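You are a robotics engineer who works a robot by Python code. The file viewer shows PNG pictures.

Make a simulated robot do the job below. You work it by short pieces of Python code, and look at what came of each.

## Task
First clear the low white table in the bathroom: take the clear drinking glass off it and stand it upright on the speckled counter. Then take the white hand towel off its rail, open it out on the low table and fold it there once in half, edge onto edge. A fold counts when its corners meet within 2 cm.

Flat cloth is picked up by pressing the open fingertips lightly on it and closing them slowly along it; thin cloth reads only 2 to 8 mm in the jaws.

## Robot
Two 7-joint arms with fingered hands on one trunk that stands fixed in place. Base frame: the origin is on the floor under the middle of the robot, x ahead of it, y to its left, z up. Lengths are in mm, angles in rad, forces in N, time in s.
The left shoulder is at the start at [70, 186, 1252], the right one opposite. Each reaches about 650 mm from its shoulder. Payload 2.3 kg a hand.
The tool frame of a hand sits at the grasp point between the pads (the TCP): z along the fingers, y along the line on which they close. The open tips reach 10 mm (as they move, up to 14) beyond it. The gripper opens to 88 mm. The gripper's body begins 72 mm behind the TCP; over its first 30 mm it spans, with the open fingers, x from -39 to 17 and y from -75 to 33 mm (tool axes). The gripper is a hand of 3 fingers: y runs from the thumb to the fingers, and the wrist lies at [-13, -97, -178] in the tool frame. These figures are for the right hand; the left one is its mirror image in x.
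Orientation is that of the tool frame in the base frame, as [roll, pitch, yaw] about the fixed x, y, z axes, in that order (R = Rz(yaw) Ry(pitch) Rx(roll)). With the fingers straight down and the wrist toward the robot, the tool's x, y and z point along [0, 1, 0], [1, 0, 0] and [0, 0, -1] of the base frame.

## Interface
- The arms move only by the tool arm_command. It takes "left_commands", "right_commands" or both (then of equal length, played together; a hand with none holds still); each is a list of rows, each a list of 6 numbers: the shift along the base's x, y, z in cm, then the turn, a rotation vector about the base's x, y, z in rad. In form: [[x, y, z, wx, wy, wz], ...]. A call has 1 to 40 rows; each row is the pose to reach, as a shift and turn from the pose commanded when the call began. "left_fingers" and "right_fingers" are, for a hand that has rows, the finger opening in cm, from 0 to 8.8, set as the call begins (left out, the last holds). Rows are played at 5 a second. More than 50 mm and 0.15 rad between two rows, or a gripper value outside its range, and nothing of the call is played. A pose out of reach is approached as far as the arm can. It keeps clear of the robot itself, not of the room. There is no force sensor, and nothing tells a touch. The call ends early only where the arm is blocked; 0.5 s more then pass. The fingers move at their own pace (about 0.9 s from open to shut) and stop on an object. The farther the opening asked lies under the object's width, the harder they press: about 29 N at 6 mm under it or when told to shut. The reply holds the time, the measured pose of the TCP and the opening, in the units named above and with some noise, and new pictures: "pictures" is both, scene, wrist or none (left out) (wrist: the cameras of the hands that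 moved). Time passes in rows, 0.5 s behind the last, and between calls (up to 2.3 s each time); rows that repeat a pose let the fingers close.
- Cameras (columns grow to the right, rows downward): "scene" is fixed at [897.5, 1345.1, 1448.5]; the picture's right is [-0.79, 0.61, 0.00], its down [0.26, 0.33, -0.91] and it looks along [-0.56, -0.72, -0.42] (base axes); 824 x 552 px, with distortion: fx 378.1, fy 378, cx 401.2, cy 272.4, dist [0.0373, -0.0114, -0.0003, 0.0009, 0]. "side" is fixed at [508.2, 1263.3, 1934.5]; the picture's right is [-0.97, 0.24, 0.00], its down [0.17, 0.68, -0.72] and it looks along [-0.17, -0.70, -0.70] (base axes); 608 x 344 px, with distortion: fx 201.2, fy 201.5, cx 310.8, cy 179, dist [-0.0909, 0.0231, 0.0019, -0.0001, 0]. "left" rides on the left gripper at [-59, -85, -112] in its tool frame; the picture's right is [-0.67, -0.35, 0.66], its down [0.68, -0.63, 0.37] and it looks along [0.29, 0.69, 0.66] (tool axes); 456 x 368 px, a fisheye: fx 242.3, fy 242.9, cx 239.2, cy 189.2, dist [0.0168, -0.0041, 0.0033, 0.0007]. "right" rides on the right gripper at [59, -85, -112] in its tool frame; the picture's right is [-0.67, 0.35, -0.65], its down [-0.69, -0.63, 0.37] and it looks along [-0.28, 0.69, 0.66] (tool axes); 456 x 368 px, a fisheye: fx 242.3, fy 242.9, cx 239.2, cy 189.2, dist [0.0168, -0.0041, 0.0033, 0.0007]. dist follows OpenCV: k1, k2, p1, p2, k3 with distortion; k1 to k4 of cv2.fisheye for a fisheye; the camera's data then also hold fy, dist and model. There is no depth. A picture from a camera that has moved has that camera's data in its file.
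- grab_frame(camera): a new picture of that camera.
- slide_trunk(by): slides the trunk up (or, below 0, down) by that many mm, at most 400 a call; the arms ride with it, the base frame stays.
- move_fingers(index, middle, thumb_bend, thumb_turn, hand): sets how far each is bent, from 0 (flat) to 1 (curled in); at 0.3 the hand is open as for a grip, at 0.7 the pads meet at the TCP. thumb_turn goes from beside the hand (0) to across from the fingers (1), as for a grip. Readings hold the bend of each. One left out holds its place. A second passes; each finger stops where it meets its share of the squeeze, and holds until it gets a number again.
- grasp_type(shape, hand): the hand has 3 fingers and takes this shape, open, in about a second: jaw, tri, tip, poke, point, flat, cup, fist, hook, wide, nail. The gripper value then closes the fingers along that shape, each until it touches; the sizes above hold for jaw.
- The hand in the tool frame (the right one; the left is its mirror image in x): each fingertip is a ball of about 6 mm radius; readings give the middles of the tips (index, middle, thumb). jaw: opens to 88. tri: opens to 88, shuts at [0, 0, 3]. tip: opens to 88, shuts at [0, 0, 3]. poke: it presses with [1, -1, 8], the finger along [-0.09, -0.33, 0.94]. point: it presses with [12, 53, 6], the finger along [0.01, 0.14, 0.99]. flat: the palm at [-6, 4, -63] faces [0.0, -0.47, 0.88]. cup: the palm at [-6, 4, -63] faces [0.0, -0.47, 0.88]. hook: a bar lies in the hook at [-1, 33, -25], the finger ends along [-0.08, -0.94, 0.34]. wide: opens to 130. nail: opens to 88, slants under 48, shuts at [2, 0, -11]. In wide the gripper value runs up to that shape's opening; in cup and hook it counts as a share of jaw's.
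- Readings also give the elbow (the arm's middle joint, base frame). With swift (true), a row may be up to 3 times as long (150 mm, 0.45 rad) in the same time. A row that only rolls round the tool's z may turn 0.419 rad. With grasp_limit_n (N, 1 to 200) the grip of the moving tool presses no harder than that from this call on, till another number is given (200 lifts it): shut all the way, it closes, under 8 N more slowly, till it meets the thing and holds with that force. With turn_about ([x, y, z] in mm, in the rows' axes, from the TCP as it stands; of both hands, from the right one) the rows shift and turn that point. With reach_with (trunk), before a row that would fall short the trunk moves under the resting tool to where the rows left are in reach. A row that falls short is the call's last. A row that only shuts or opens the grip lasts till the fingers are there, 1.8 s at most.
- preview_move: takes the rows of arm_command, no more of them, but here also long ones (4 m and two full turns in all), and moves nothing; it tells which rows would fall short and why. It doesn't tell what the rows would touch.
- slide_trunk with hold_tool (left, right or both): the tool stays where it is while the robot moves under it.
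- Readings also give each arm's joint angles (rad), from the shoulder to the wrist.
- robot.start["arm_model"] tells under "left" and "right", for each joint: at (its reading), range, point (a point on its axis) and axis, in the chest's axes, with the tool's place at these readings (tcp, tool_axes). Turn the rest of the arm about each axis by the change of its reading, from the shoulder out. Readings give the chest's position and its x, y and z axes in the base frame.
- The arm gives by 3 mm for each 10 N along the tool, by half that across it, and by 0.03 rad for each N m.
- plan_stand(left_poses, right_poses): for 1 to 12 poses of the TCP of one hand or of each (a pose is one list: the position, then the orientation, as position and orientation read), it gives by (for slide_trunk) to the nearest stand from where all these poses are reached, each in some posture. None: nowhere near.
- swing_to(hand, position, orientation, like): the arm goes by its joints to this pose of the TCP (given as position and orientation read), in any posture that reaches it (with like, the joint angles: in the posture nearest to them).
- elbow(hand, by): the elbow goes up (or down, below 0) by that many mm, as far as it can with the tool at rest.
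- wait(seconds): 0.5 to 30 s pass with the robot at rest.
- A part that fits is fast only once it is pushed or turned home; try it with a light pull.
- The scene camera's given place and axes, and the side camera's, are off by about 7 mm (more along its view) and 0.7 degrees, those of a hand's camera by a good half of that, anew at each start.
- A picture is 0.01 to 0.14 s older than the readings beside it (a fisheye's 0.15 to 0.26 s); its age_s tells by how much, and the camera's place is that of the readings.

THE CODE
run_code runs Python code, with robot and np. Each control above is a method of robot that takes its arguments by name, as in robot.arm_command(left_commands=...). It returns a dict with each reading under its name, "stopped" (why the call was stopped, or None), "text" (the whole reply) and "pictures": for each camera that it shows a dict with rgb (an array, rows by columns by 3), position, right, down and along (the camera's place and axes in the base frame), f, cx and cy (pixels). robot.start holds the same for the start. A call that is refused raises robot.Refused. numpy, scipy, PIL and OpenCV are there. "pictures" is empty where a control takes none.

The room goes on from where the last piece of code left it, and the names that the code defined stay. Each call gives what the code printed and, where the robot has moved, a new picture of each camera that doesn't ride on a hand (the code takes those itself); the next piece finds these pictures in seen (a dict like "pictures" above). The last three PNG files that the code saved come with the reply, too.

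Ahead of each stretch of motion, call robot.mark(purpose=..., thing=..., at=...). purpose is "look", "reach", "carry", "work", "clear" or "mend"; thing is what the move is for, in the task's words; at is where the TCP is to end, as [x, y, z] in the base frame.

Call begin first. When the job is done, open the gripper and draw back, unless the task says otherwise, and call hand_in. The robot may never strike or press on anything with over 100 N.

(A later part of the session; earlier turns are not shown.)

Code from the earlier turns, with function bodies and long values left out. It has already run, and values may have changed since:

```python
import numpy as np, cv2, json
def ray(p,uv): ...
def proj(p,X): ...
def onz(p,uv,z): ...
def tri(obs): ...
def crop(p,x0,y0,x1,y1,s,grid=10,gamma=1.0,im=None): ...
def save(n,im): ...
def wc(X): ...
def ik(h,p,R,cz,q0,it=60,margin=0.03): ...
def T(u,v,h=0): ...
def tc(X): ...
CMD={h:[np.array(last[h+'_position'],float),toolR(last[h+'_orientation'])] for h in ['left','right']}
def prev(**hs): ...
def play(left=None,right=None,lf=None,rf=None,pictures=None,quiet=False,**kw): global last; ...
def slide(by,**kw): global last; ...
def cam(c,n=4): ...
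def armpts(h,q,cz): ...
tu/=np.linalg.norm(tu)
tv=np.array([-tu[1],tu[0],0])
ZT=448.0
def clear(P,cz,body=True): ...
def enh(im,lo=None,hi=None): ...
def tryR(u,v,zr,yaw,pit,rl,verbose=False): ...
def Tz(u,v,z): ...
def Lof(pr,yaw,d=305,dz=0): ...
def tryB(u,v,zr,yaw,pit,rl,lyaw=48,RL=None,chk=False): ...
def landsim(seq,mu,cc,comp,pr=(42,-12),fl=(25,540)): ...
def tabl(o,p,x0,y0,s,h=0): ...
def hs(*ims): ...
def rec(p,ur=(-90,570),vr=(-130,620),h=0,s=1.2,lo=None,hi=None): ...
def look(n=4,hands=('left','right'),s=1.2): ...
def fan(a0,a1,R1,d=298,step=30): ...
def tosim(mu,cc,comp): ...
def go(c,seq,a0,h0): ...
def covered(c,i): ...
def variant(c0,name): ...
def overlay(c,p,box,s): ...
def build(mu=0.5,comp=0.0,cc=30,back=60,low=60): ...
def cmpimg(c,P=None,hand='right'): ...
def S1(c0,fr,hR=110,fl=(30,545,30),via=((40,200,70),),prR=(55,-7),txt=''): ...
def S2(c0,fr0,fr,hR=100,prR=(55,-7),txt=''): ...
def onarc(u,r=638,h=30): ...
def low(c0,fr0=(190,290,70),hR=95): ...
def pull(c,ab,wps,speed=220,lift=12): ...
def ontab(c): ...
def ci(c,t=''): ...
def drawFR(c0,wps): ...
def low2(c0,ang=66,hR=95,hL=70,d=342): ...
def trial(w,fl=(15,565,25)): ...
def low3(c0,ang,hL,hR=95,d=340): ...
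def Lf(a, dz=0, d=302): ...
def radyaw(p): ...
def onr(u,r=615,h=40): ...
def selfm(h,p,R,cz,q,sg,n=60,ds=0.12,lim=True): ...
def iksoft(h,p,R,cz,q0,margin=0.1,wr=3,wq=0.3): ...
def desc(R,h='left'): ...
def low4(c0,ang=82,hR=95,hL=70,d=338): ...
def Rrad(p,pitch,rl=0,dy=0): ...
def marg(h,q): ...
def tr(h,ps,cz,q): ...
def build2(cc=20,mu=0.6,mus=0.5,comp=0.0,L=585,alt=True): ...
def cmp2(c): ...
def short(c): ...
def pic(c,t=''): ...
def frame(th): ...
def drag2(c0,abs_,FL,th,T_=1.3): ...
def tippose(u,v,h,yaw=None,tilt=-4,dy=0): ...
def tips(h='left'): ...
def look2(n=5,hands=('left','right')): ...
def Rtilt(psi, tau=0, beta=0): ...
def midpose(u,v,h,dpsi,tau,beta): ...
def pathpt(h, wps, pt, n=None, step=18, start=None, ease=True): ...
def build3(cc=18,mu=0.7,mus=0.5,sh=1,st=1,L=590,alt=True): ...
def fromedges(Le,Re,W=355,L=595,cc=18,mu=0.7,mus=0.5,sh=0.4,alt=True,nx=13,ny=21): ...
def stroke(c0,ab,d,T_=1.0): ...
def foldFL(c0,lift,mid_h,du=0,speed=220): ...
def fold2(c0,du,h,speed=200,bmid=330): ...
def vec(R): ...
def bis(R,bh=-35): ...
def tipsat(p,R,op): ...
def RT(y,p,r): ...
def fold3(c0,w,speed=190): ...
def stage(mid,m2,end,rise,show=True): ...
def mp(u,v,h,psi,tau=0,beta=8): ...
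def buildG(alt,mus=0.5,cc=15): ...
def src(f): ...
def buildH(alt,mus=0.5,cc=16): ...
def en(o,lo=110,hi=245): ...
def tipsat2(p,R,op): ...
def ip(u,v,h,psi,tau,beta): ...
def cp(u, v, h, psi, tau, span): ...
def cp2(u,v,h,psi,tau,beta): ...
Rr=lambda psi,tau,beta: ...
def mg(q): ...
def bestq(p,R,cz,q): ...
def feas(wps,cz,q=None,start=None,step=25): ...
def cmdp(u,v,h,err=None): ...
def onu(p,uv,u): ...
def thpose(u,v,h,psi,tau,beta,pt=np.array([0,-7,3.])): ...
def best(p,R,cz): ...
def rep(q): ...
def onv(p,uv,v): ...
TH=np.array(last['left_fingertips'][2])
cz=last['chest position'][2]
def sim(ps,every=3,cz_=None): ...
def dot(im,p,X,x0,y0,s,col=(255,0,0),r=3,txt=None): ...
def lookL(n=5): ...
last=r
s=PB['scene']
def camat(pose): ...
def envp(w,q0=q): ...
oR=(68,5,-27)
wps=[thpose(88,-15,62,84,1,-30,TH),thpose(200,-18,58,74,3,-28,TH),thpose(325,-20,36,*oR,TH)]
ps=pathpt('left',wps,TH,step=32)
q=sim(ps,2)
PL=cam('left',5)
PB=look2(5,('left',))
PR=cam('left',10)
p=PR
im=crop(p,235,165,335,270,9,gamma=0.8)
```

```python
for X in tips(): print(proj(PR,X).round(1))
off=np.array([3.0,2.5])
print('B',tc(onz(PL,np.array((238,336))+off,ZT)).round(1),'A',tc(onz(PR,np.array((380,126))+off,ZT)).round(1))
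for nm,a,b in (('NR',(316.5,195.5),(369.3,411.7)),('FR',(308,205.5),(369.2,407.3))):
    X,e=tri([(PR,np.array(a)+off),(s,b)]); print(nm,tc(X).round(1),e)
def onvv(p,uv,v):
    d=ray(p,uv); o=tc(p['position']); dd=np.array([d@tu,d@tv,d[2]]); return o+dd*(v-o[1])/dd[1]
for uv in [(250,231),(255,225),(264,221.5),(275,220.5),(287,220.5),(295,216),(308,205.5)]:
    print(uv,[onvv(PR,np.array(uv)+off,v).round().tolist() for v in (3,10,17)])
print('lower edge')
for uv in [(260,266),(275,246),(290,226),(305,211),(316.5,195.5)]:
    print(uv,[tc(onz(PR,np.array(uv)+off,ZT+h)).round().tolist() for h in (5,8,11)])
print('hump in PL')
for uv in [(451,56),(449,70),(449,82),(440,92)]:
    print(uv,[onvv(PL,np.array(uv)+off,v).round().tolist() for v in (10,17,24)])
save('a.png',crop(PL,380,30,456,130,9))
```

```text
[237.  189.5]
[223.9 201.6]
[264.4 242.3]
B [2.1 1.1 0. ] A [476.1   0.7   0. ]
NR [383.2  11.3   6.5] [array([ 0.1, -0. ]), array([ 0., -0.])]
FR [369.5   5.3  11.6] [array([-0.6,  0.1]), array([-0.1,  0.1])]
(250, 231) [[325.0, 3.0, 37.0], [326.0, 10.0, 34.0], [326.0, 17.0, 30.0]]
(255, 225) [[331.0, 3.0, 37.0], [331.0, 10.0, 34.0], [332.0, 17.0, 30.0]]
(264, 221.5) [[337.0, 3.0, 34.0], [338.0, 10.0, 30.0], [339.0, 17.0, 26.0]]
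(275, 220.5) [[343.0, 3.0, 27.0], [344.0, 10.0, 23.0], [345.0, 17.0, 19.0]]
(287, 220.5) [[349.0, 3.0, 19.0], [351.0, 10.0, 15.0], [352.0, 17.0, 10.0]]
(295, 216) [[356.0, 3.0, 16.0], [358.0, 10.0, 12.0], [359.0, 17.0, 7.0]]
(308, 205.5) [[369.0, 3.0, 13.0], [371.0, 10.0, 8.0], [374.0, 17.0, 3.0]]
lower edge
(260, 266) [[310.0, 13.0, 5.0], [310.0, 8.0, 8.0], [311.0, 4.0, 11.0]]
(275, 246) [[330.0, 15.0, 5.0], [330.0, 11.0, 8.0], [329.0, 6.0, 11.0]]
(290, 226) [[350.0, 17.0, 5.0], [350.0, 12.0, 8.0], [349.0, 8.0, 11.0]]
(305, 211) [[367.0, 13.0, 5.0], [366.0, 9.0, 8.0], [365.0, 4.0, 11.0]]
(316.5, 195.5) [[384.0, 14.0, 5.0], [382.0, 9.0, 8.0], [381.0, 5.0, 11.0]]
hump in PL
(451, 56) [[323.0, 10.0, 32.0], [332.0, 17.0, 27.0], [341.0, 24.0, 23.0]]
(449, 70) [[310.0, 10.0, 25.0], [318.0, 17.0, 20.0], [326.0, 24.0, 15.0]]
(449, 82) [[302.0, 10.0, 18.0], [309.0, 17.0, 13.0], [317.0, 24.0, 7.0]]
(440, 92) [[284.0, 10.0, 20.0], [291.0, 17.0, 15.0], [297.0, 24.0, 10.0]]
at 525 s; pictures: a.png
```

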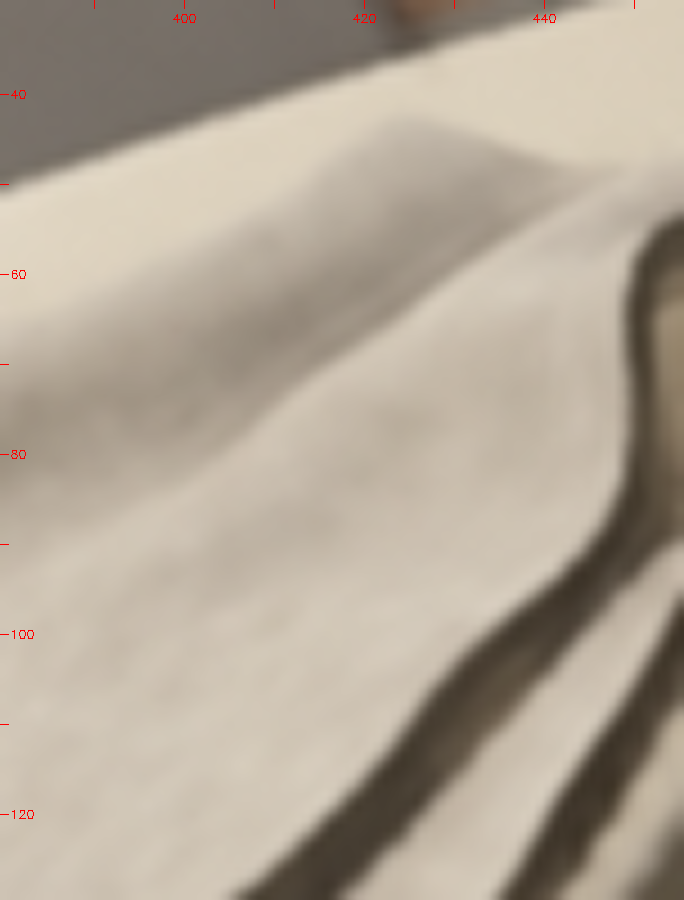

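```python
FM=np.mean(np.array(last['left_fingertips'][:2]),0); print(FM,tc(CMD['left'][0]+CMD['left'][1]@FM))
oP=(68,3,-24)
wps=[thpose(327,23,47,*oP,FM),thpose(331,24,30,*oP,FM),thpose(339,26,16,*oP,FM)]
ps=pathpt('left',wps,FM,step=8); q=sim(ps,2)
X,r_,_,_=armpts('left',q,cz); print((clear(X,cz)-r_).round()); print(tc(ps[-1][0]+np.array(last['left_fingertips'])@ps[-1][1].T).round(1))
prev(left=ps)
```

```text
[ 1.9 46.6  2.8] [337.4  28.8  60.6]
   [1.58, 0.58, 0.35, 1.48, 1.21, 1.38, -0.16] 0 ([317.0, -25.0, 31.0], 'elb', [266.0, 306.0, 798.0], 'env', 44, 'mut', 125)
   [1.54, 0.58, 0.37, 1.44, 1.22, 1.35, -0.18] 0 ([315.0, -27.0, 19.0], 'elb', [266.0, 304.0, 791.0], 'env', 43, 'mut', 122)
   [1.47, 0.56, 0.38, 1.35, 1.23, 1.32, -0.2] 0 ([319.0, -26.0, 6.0], 'elb', [266.0, 300.0, 778.0], 'env', 44, 'mut', 116)
   [1.41, 0.54, 0.39, 1.26, 1.24, 1.29, -0.24] 0 ([325.0, -24.0, -4.0], 'elb', [265.0, 296.0, 766.0], 'env', 43, 'mut', 112)
   [1.4, 0.54, 0.4, 1.24, 1.24, 1.29, -0.25] 0 ([326.0, -24.0, -6.0], 'elb', [265.0, 296.0, 764.0], 'env', 41, 'mut', 111)
[  9.  48.   5.  42.  54.  81.  44.  49. 112.  81.]
[[345.6  23.2  16. ]
 [332.4  28.8  16. ]
 [327.4 -21.2  -4.1]]
every row is in reach
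left fingertips at the last pose, as now bent (base frame): [[331.0, 484.0, 464.0], [318.0, 481.0, 464.0], [342.0, 436.0, 444.0]]
at 525 s; pictures: scene, side
```

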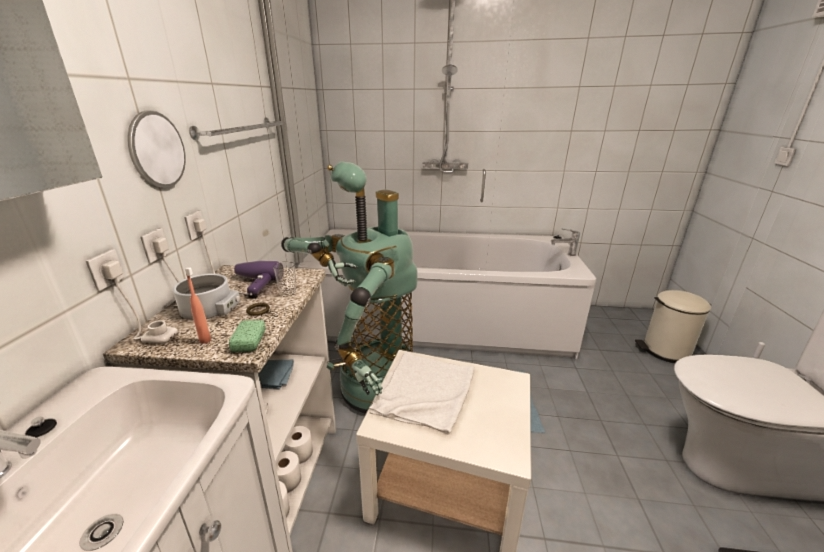

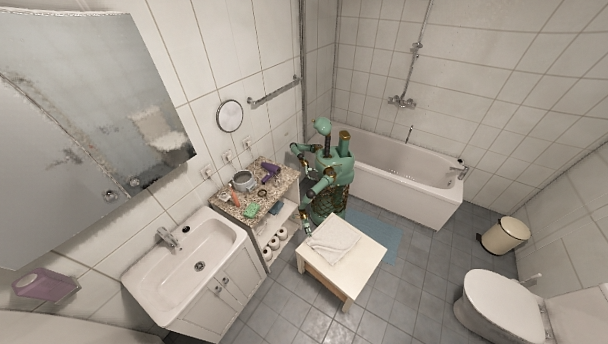

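```python
robot.mark(purpose='work',thing='fold the hand towel: smooth the right corner onto corner',at=ps[-1][0].round().tolist())
play(left=ps)
print(tc(tips()).round(1))
def lookR(n=6):
    P=look2(n,('left',))
    save('c.png',hs(crop(P['left'],210,130,340,250,7,gamma=0.8),crop(P['scene'],360,385,410,430,18,im=enh(P['scene']['rgb'],110,250))))
    return P
PB=lookR()
```

```text
left p [334.9 440.4 447.6] err [-1.   0.4 -0. ] rot err 0.002 w 37.5 q [1.41, 0.541, 0.391, 1.257, 1.241, 1.288, -0.23] elbow [262.5, 291.9, 764.4]
t 526.9 chest [3.2, 1.3, 818.9] stopped None
[[344.9  24.1  15.9]
 [331.7  29.8  16. ]
 [326.8 -20.3  -4.1]]
at 527 s; pictures: scene, side, a.png, b.png, c.png
```

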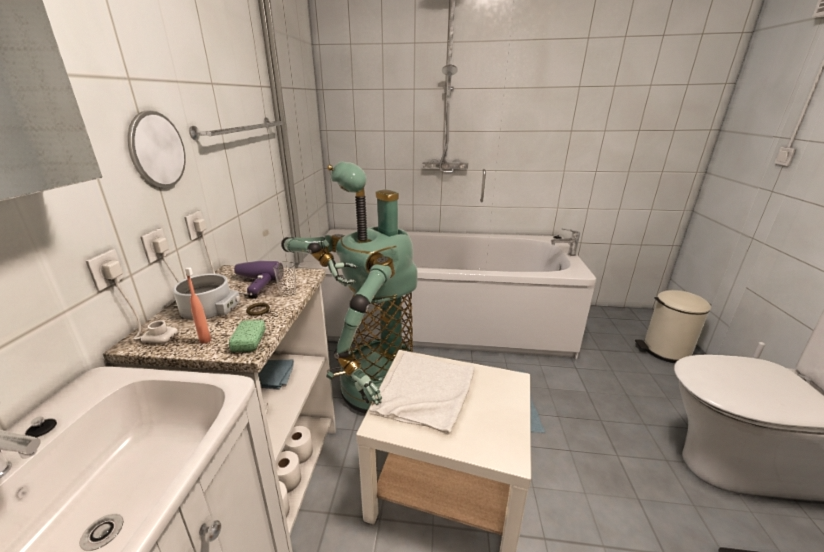

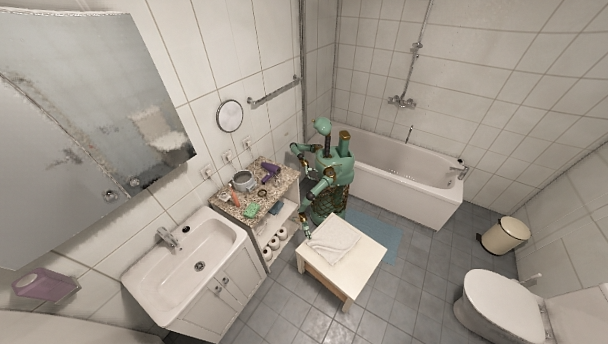

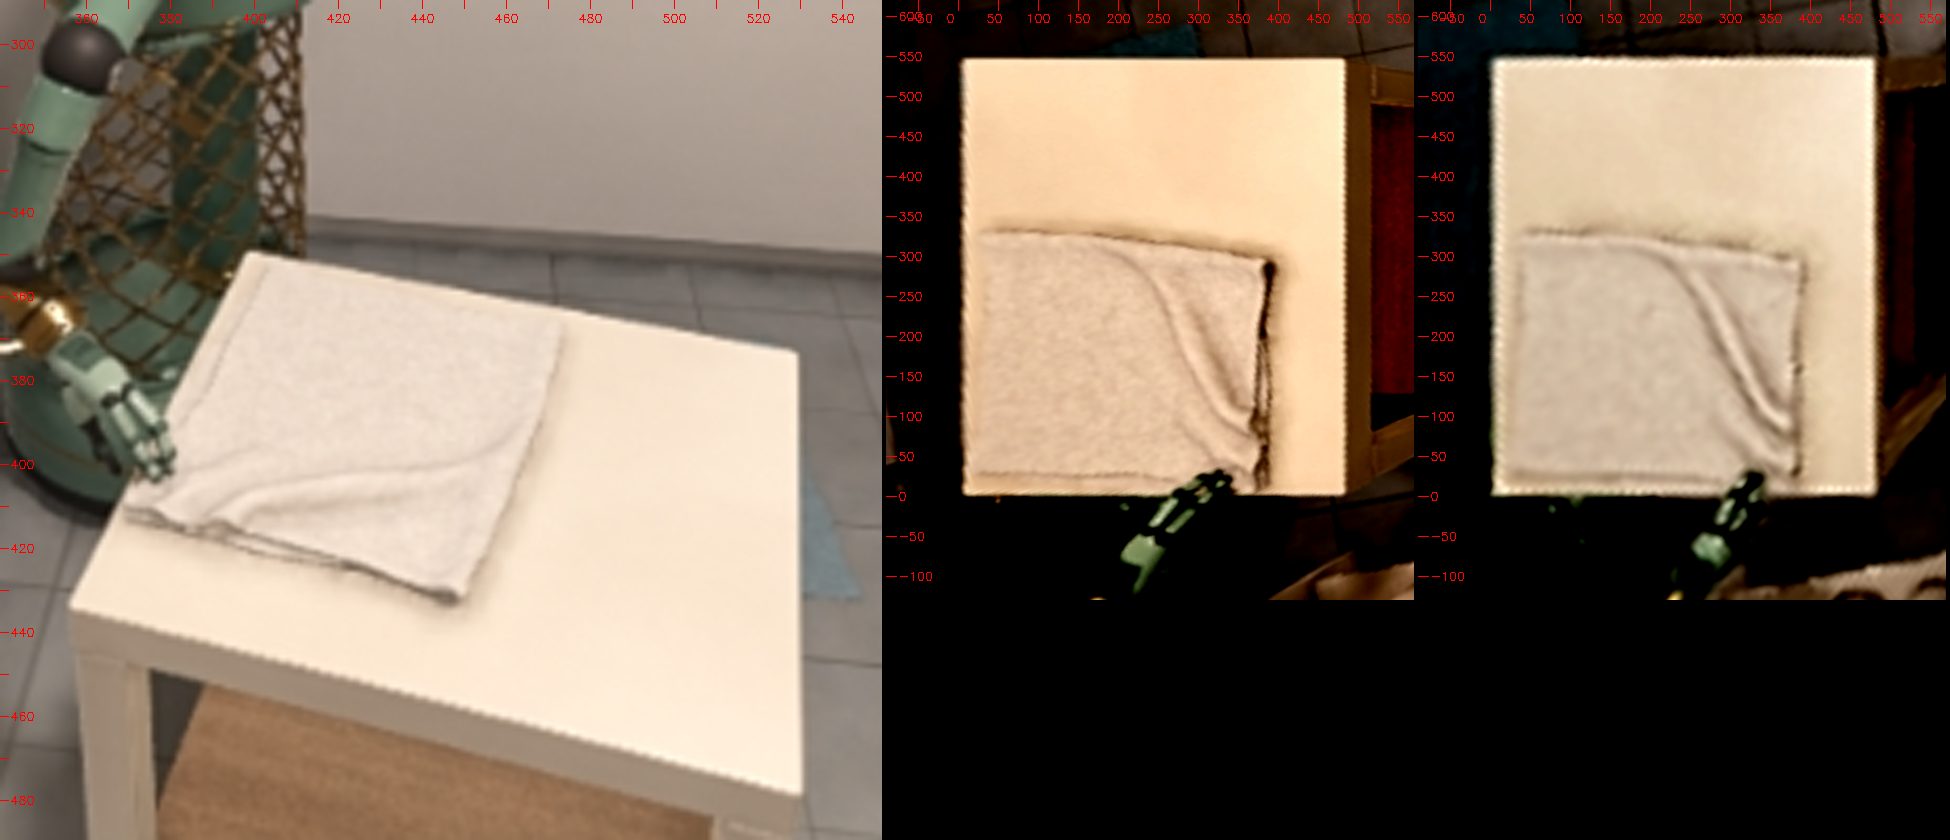

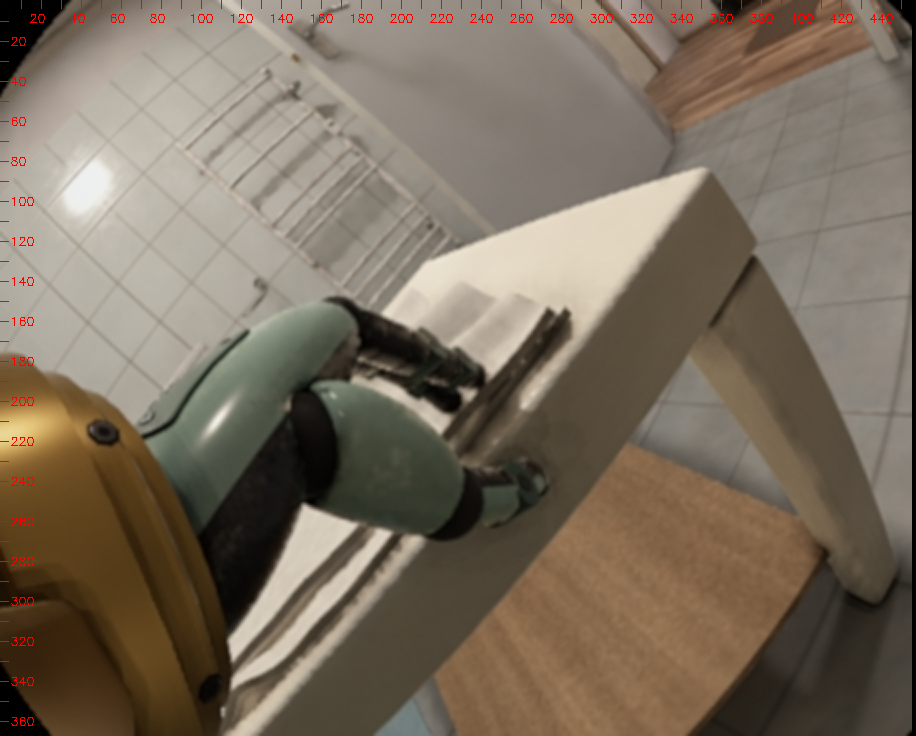

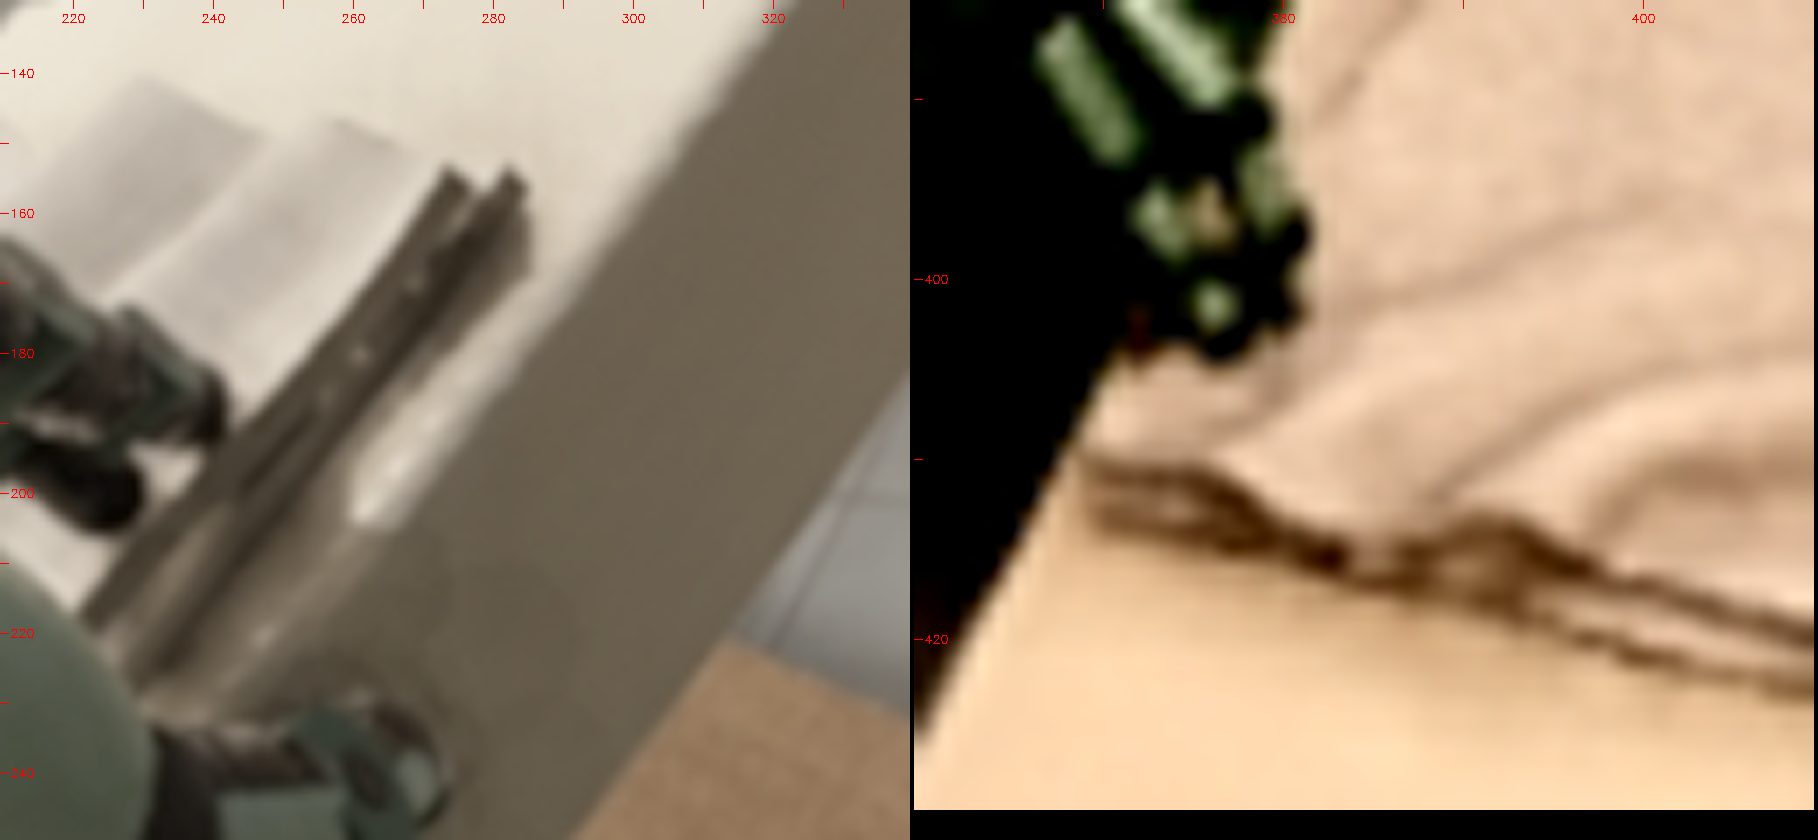

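```python
wps=[thpose(339,26,28,*oP,FM),thpose(334,28,65,*oP,FM)]
ps=pathpt('left',wps,FM,step=14)
robot.mark(purpose='clear',thing='folded hand towel',at=ps[-1][0].round().tolist())
play(left=ps)
print(tc(tips()).round(1))
PB=look2(8,('left',))
save('c.png',hs(crop(PB['left'],230,160,350,280,7,gamma=0.8),crop(PB['scene'],360,385,410,430,18,im=enh(PB['scene']['rgb'],110,250))))
```

```text
left p [330.8 438.4 495. ] err [ 0.1 -0.4 -1.6] rot err 0.003 w 37.5 q [1.644, 0.648, 0.363, 1.536, 1.189, 1.398, -0.206] elbow [255.7, 319.3, 811.7]
t 528.3 chest [3.3, 1.6, 818.9] stopped None
[[340.5  24.8  63.2]
 [327.2  30.5  63.3]
 [322.3 -19.7  43.3]]
at 528 s; pictures: scene, side, a.png, b.png, c.png
```

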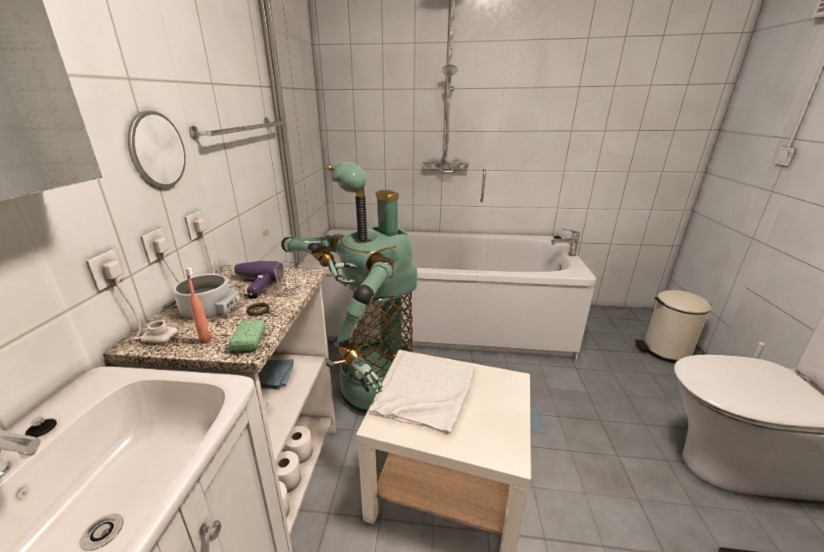

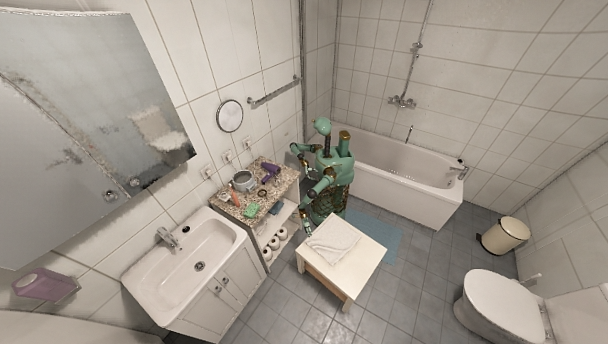

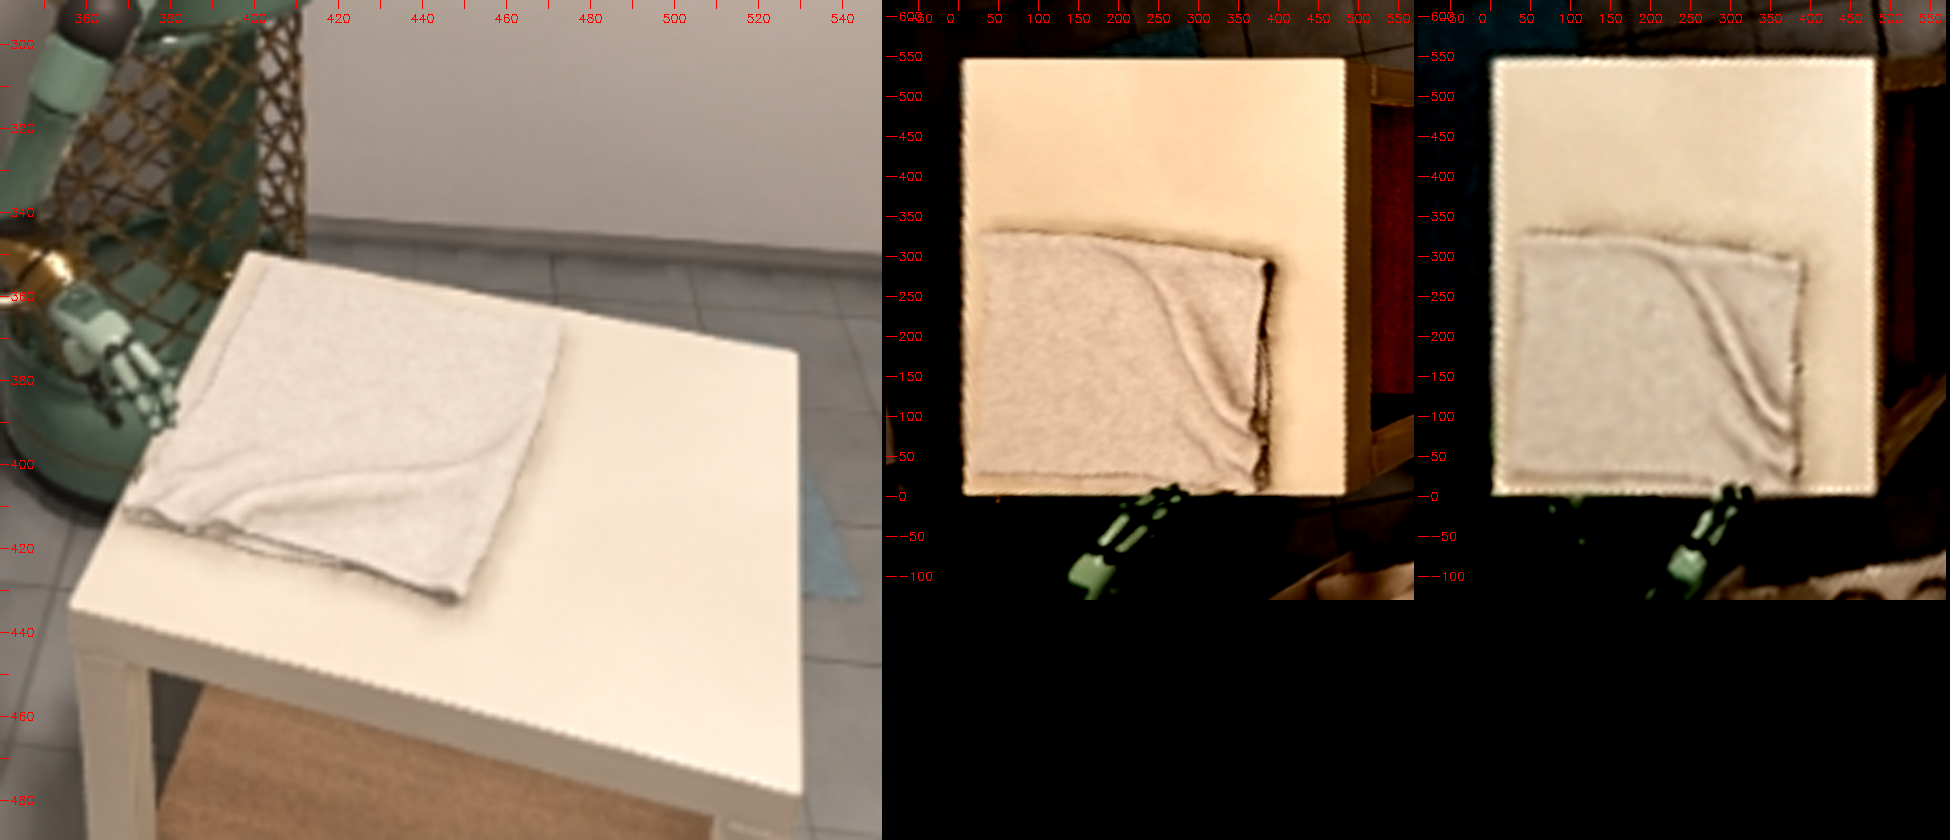

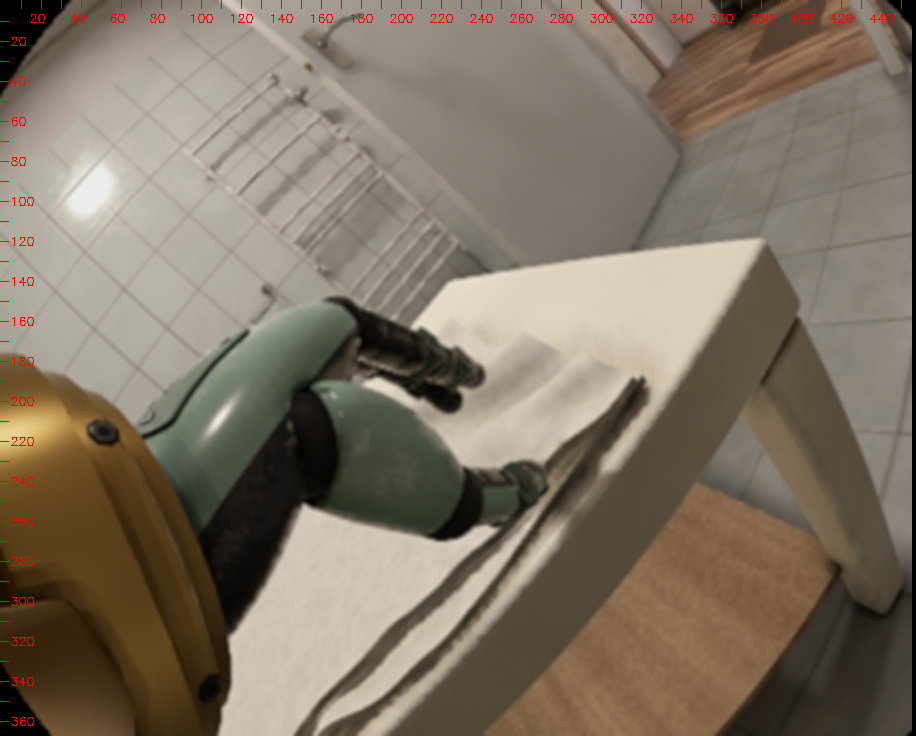

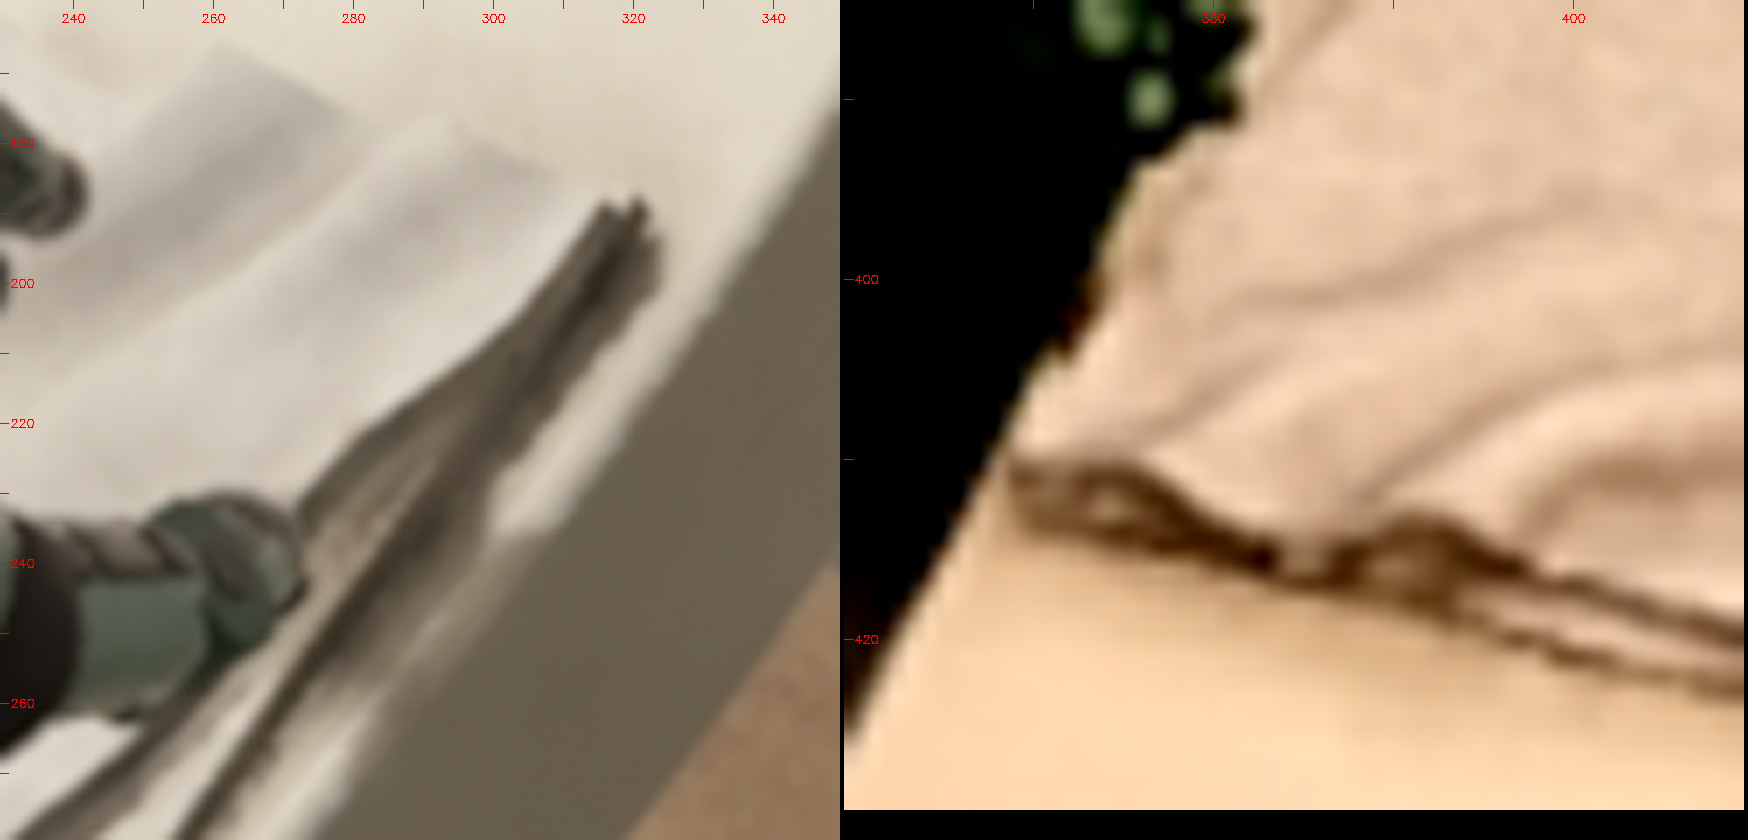

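```python
s=PB['scene']; p=PB['left']
X1,e1=tri([(p,np.array((320.7,187.3))+off),(s,(369.3,412.3))]); X2,e2=tri([(p,np.array((316,188.3))+off),(s,(368.7,409.7))])
print('NR',tc(X1).round(1),e1,'FR',tc(X2).round(1),e2,'gap',np.linalg.norm(X1-X2).round(1))
XL1=onz(PL,np.array((252,298))+off,ZT+5); XL2,e=tri([(PL,np.array((242,293.3))+off),(s,(403.6,350.6))])
print('NL',tc(XL1).round(1),'FL',tc(XL2).round(1),e,'gap',np.linalg.norm(XL1-XL2).round(1))
print('top edge',[tc(onz(p,np.array(uv)+off,ZT+13)).round().tolist() for uv in [(240,268),(210,296),(185,318),(165,338)]])
print('low edge',[tc(onz(p,np.array(uv)+off,ZT+6)).round().tolist() for uv in [(260,270),(235,300),(205,326),(180,349)]])
s0=robot.start['pictures']['scene']['rgb'] if 'pictures' in robot.start else None
d=np.abs(cv2.GaussianBlur(s['rgb'].astype(np.float32),(0,0),1.2)-cv2.GaussianBlur(s0.astype(np.float32),(0,0),1.2)).max(2)
save('a.png',hs(s0,s['rgb']))
save('b.png',np.dstack([np.clip(d*5,0,255).astype(np.uint8)]*3))
save('c.png',hs(crop(dict(rgb=s0),90,220,350,380,3.5),crop(s,90,220,350,380,3.5)))
```

```text
NR [386.8  12.6   7.5] [array([-0.,  0.]), array([-0.,  0.])] FR [381.7   8.8  13.6] [array([ 0.2, -0. ]), array([ 0., -0.])] gap 8.9
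NL [30.  27.7  5. ] FL [26.6 30.1 16.1] [array([-1.2, -0.1]), array([-0.1,  0.2])] gap 11.8
top edge [[291.0, 27.0, 13.0], [252.0, 35.0, 13.0], [216.0, 43.0, 13.0], [181.0, 46.0, 13.0]]
low edge [[301.0, 13.0, 6.0], [269.0, 13.0, 6.0], [230.0, 20.0, 6.0], [192.0, 24.0, 6.0]]
at 528 s; pictures: a.png, b.png, c.png
```

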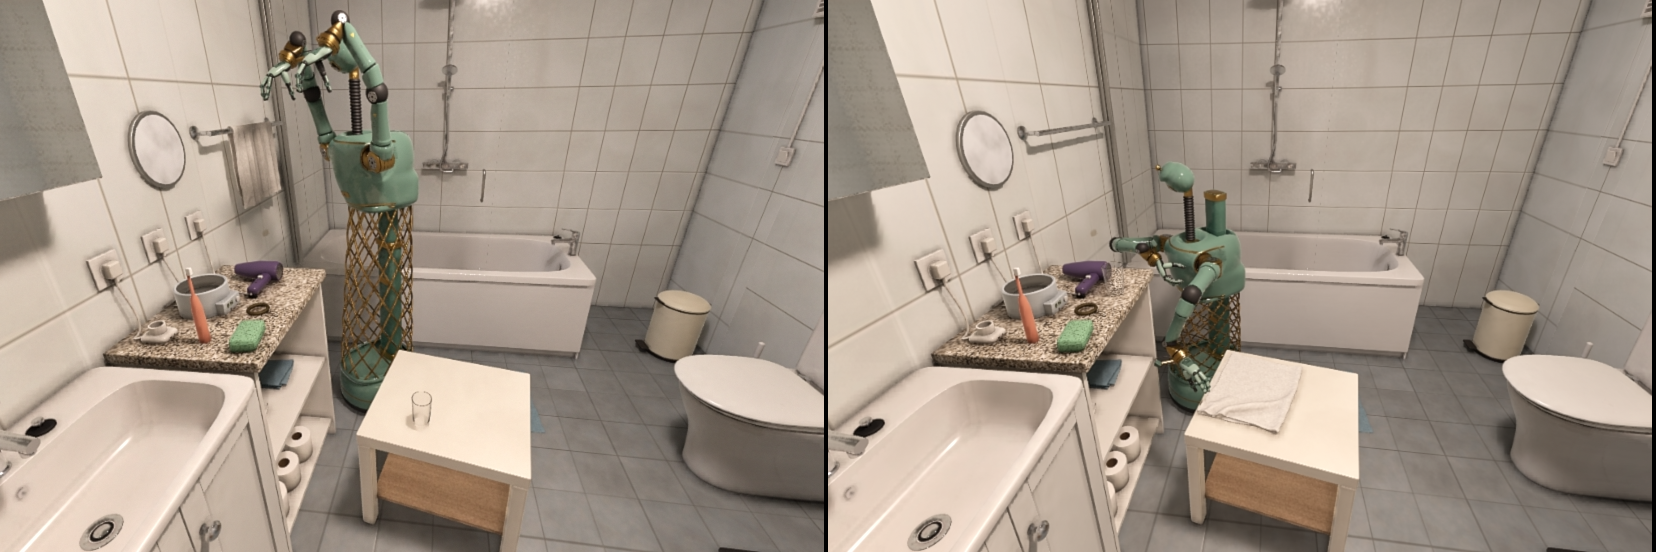

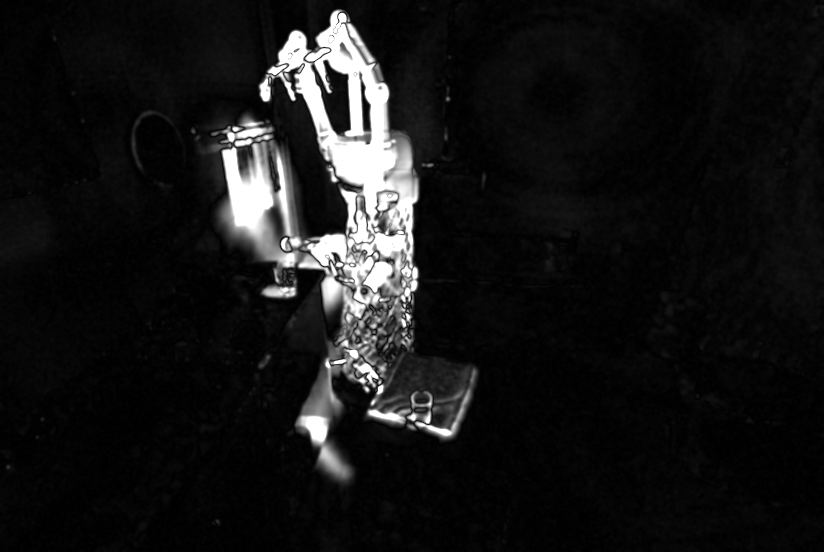

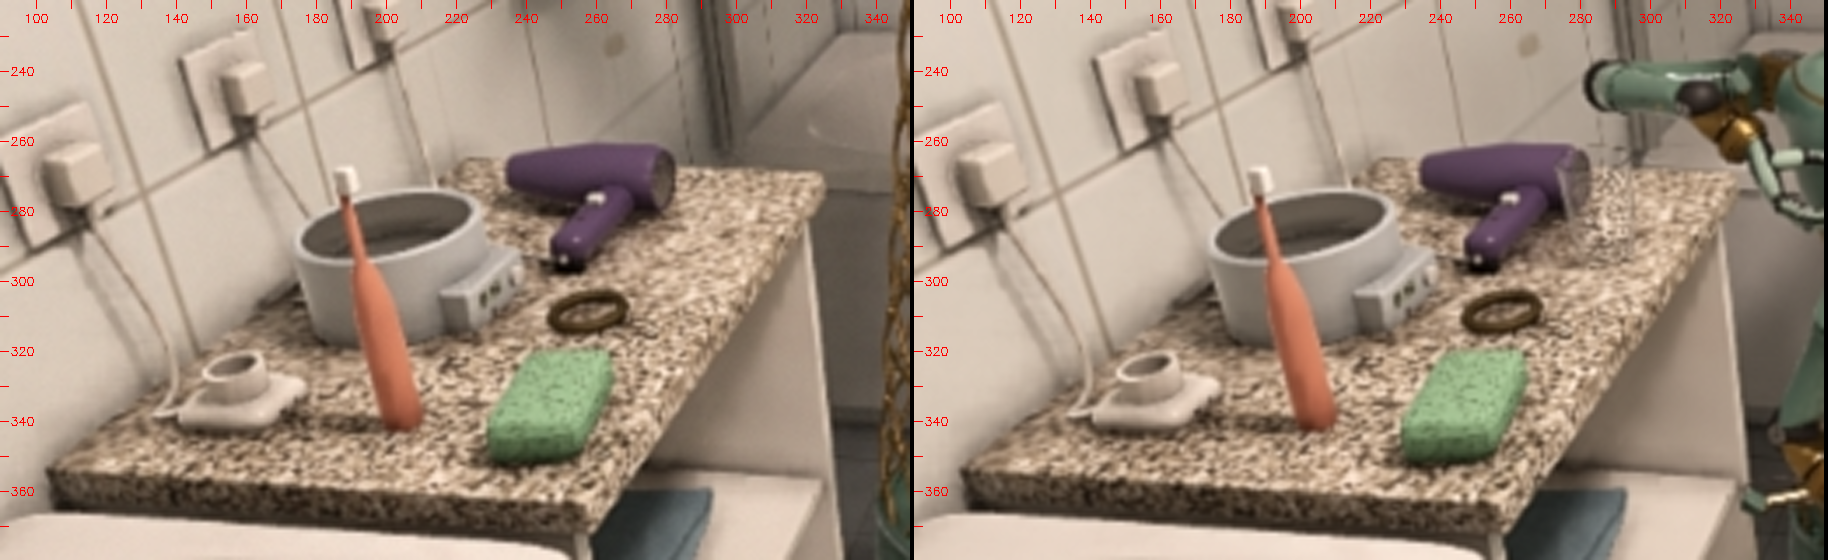

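```python
wps=[thpose(300,35,130,64,3,-18,FM),thpose(240,60,190,58,3,-10,FM)]
ps=pathpt('left',wps,FM,step=35); print(len(ps)); q=sim(ps,1); print(ps[-1][0]); prev(left=ps)
```

```text
7
   [1.74, 0.69, 0.34, 1.64, 1.17, 1.42, -0.21] 0 ([314.0, -21.0, 58.0], 'elb', [253.0, 326.0, 827.0], 'env', 52, 'mut', 137)
   [1.94, 0.78, 0.27, 1.87, 1.12, 1.46, -0.2] 0 ([298.0, -19.0, 89.0], 'elb', [233.0, 343.0, 858.0], 'env', 64, 'mut', 132)
   [2.16, 0.88, 0.18, 2.07, 1.08, 1.51, -0.22] 0 ([281.0, -15.0, 116.0], 'elb', [207.0, 360.0, 882.0], 'env', 75, 'mut', 120)
   [2.41, 0.97, 0.05, 2.25, 1.05, 1.55, -0.28] 0 ([262.0, -9.0, 140.0], 'elb', [174.0, 374.0, 900.0], 'env', 88, 'mut', 101)
   [2.73, 1.04, -0.17, 2.4, 1.03, 1.57, -0.35] 0 ([241.0, -1.0, 161.0], 'elb', [136.0, 385.0, 914.0], 'env', 104, 'mut', 91)
   [2.94, 0.95, -0.35, 2.48, 1.06, 1.47, -0.39] 3 ([227.0, 6.0, 175.0], 'elb', [117.0, 377.0, 937.0], 'env', 116, 'mut', 92)
   [2.94, 0.81, -0.4, 2.48, 1.12, 1.3, -0.38] 8 ([225.0, 10.0, 180.0], 'elb', [122.0, 357.0, 963.0], 'env', 121, 'mut', 99)
[227.8 407.6 632.7]
left hand would fall short: row 7 (row 7: joint 1, 4 at its end (1 is at the shoulder); short by 9.0 mm and 0.017 rad; the last pose is in reach with the trunk moved by 50.0 mm; with reach_with the robot looks for a place from which the rows are in reach)
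left fingertips at the last pose, as now bent (base frame): [[231.0, 454.0, 638.0], [217.0, 454.0, 637.0], [233.0, 402.0, 630.0]]
at 528 s; pictures: scene, side
```

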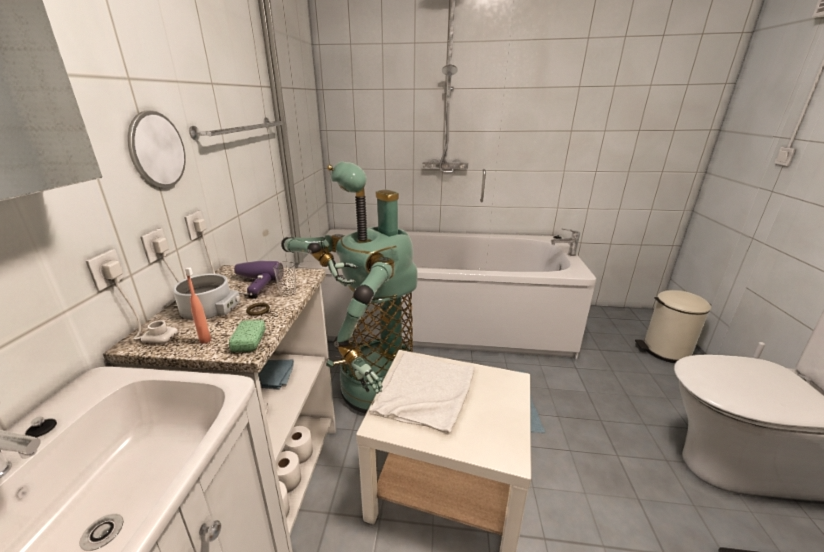

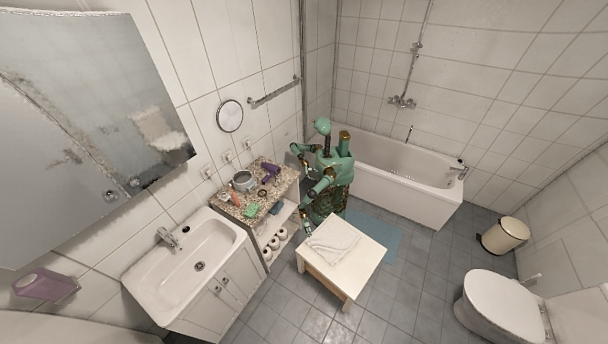

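```python
ps=pathpt('left',[thpose(300,33,115,65,3,-20,FM)],FM,step=25); q=sim(ps,2)
for h,qq in (('left',q),('right',np.array(last['right_joint angles']))):
    for dz in (0,75,150):
        X,r_,_,_=armpts(h,qq,cz+dz); print(h,dz,int((clear(X,cz+dz)-r_).min()))
robot.mark(purpose='clear',thing='folded hand towel',at=(ps[-1][0]+[0,0,150]).round().tolist())
play(left=ps,lf=80)
slide(150)
PB={c:cam(c,8) for c in ('scene','side','left')}
save('a.png',hs(crop(PB['scene'],340,290,550,490,4.2),rec(PB['scene'],s=0.8,h=3,lo=120,hi=250),rec(PB['side'],s=0.8,h=3,lo=120,hi=250)))
save('b.png',crop(PB['left'],0,0,456,368,2.5))
save('c.png',hs(crop(PB['scene'],360,385,410,430,14,im=enh(PB['scene']['rgb'],110,250)),crop(PB['scene'],385,340,425,375,18,im=enh(PB['scene']['rgb'],150,250)),crop(PB['scene'],260,245,320,305,10)))
```

```text
[1.84, 0.74, 0.3, 1.8, 1.14, 1.45, -0.17] 0 ([300.0, -19.0, 74.0], 'elb', [243.0, 335.0, 844.0], 'env', 61, 'mut', 131)
   [2.0, 0.81, 0.24, 1.98, 1.1, 1.49, -0.16] 0 ([284.0, -17.0, 96.0], 'elb', [227.0, 347.0, 866.0], 'env', 69, 'mut', 128)
left 0 69
left 75 69
left 150 69
right 0 27
right 75 27
right 150 27
left p [299.4 420.8 546.9] err [ 1.6 -1.2 -2.8] rot err 0.003 w 80.7 q [1.998, 0.801, 0.236, 1.986, 1.103, 1.494, -0.14] elbow [228.7, 347.8, 866.7]
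t 529.6 chest [3.3, 1.7, 818.5] stopped None
left p [298.4 421.5 696.4] err [ 0.6 -0.5 -3.3] rot err 0.003 w 80.7 q [2.016, 0.803, 0.229, 1.997, 1.108, 1.497, -0.141] elbow [227.2, 345.9, 1016.8]
right p [178.7 121.7 947.2] err [ 1.9  2.5 -0.8] rot err 0.008 w 45.6 q [1.679, 0.37, 1.791, 2.138, -1.107, -0.759, 1.911] elbow [291.4, -248.9, 995.2]
t 531.9 chest [4.7, 2.3, 966.4] stopped None
at 532 s; pictures: scene, side, a.png, b.png
```

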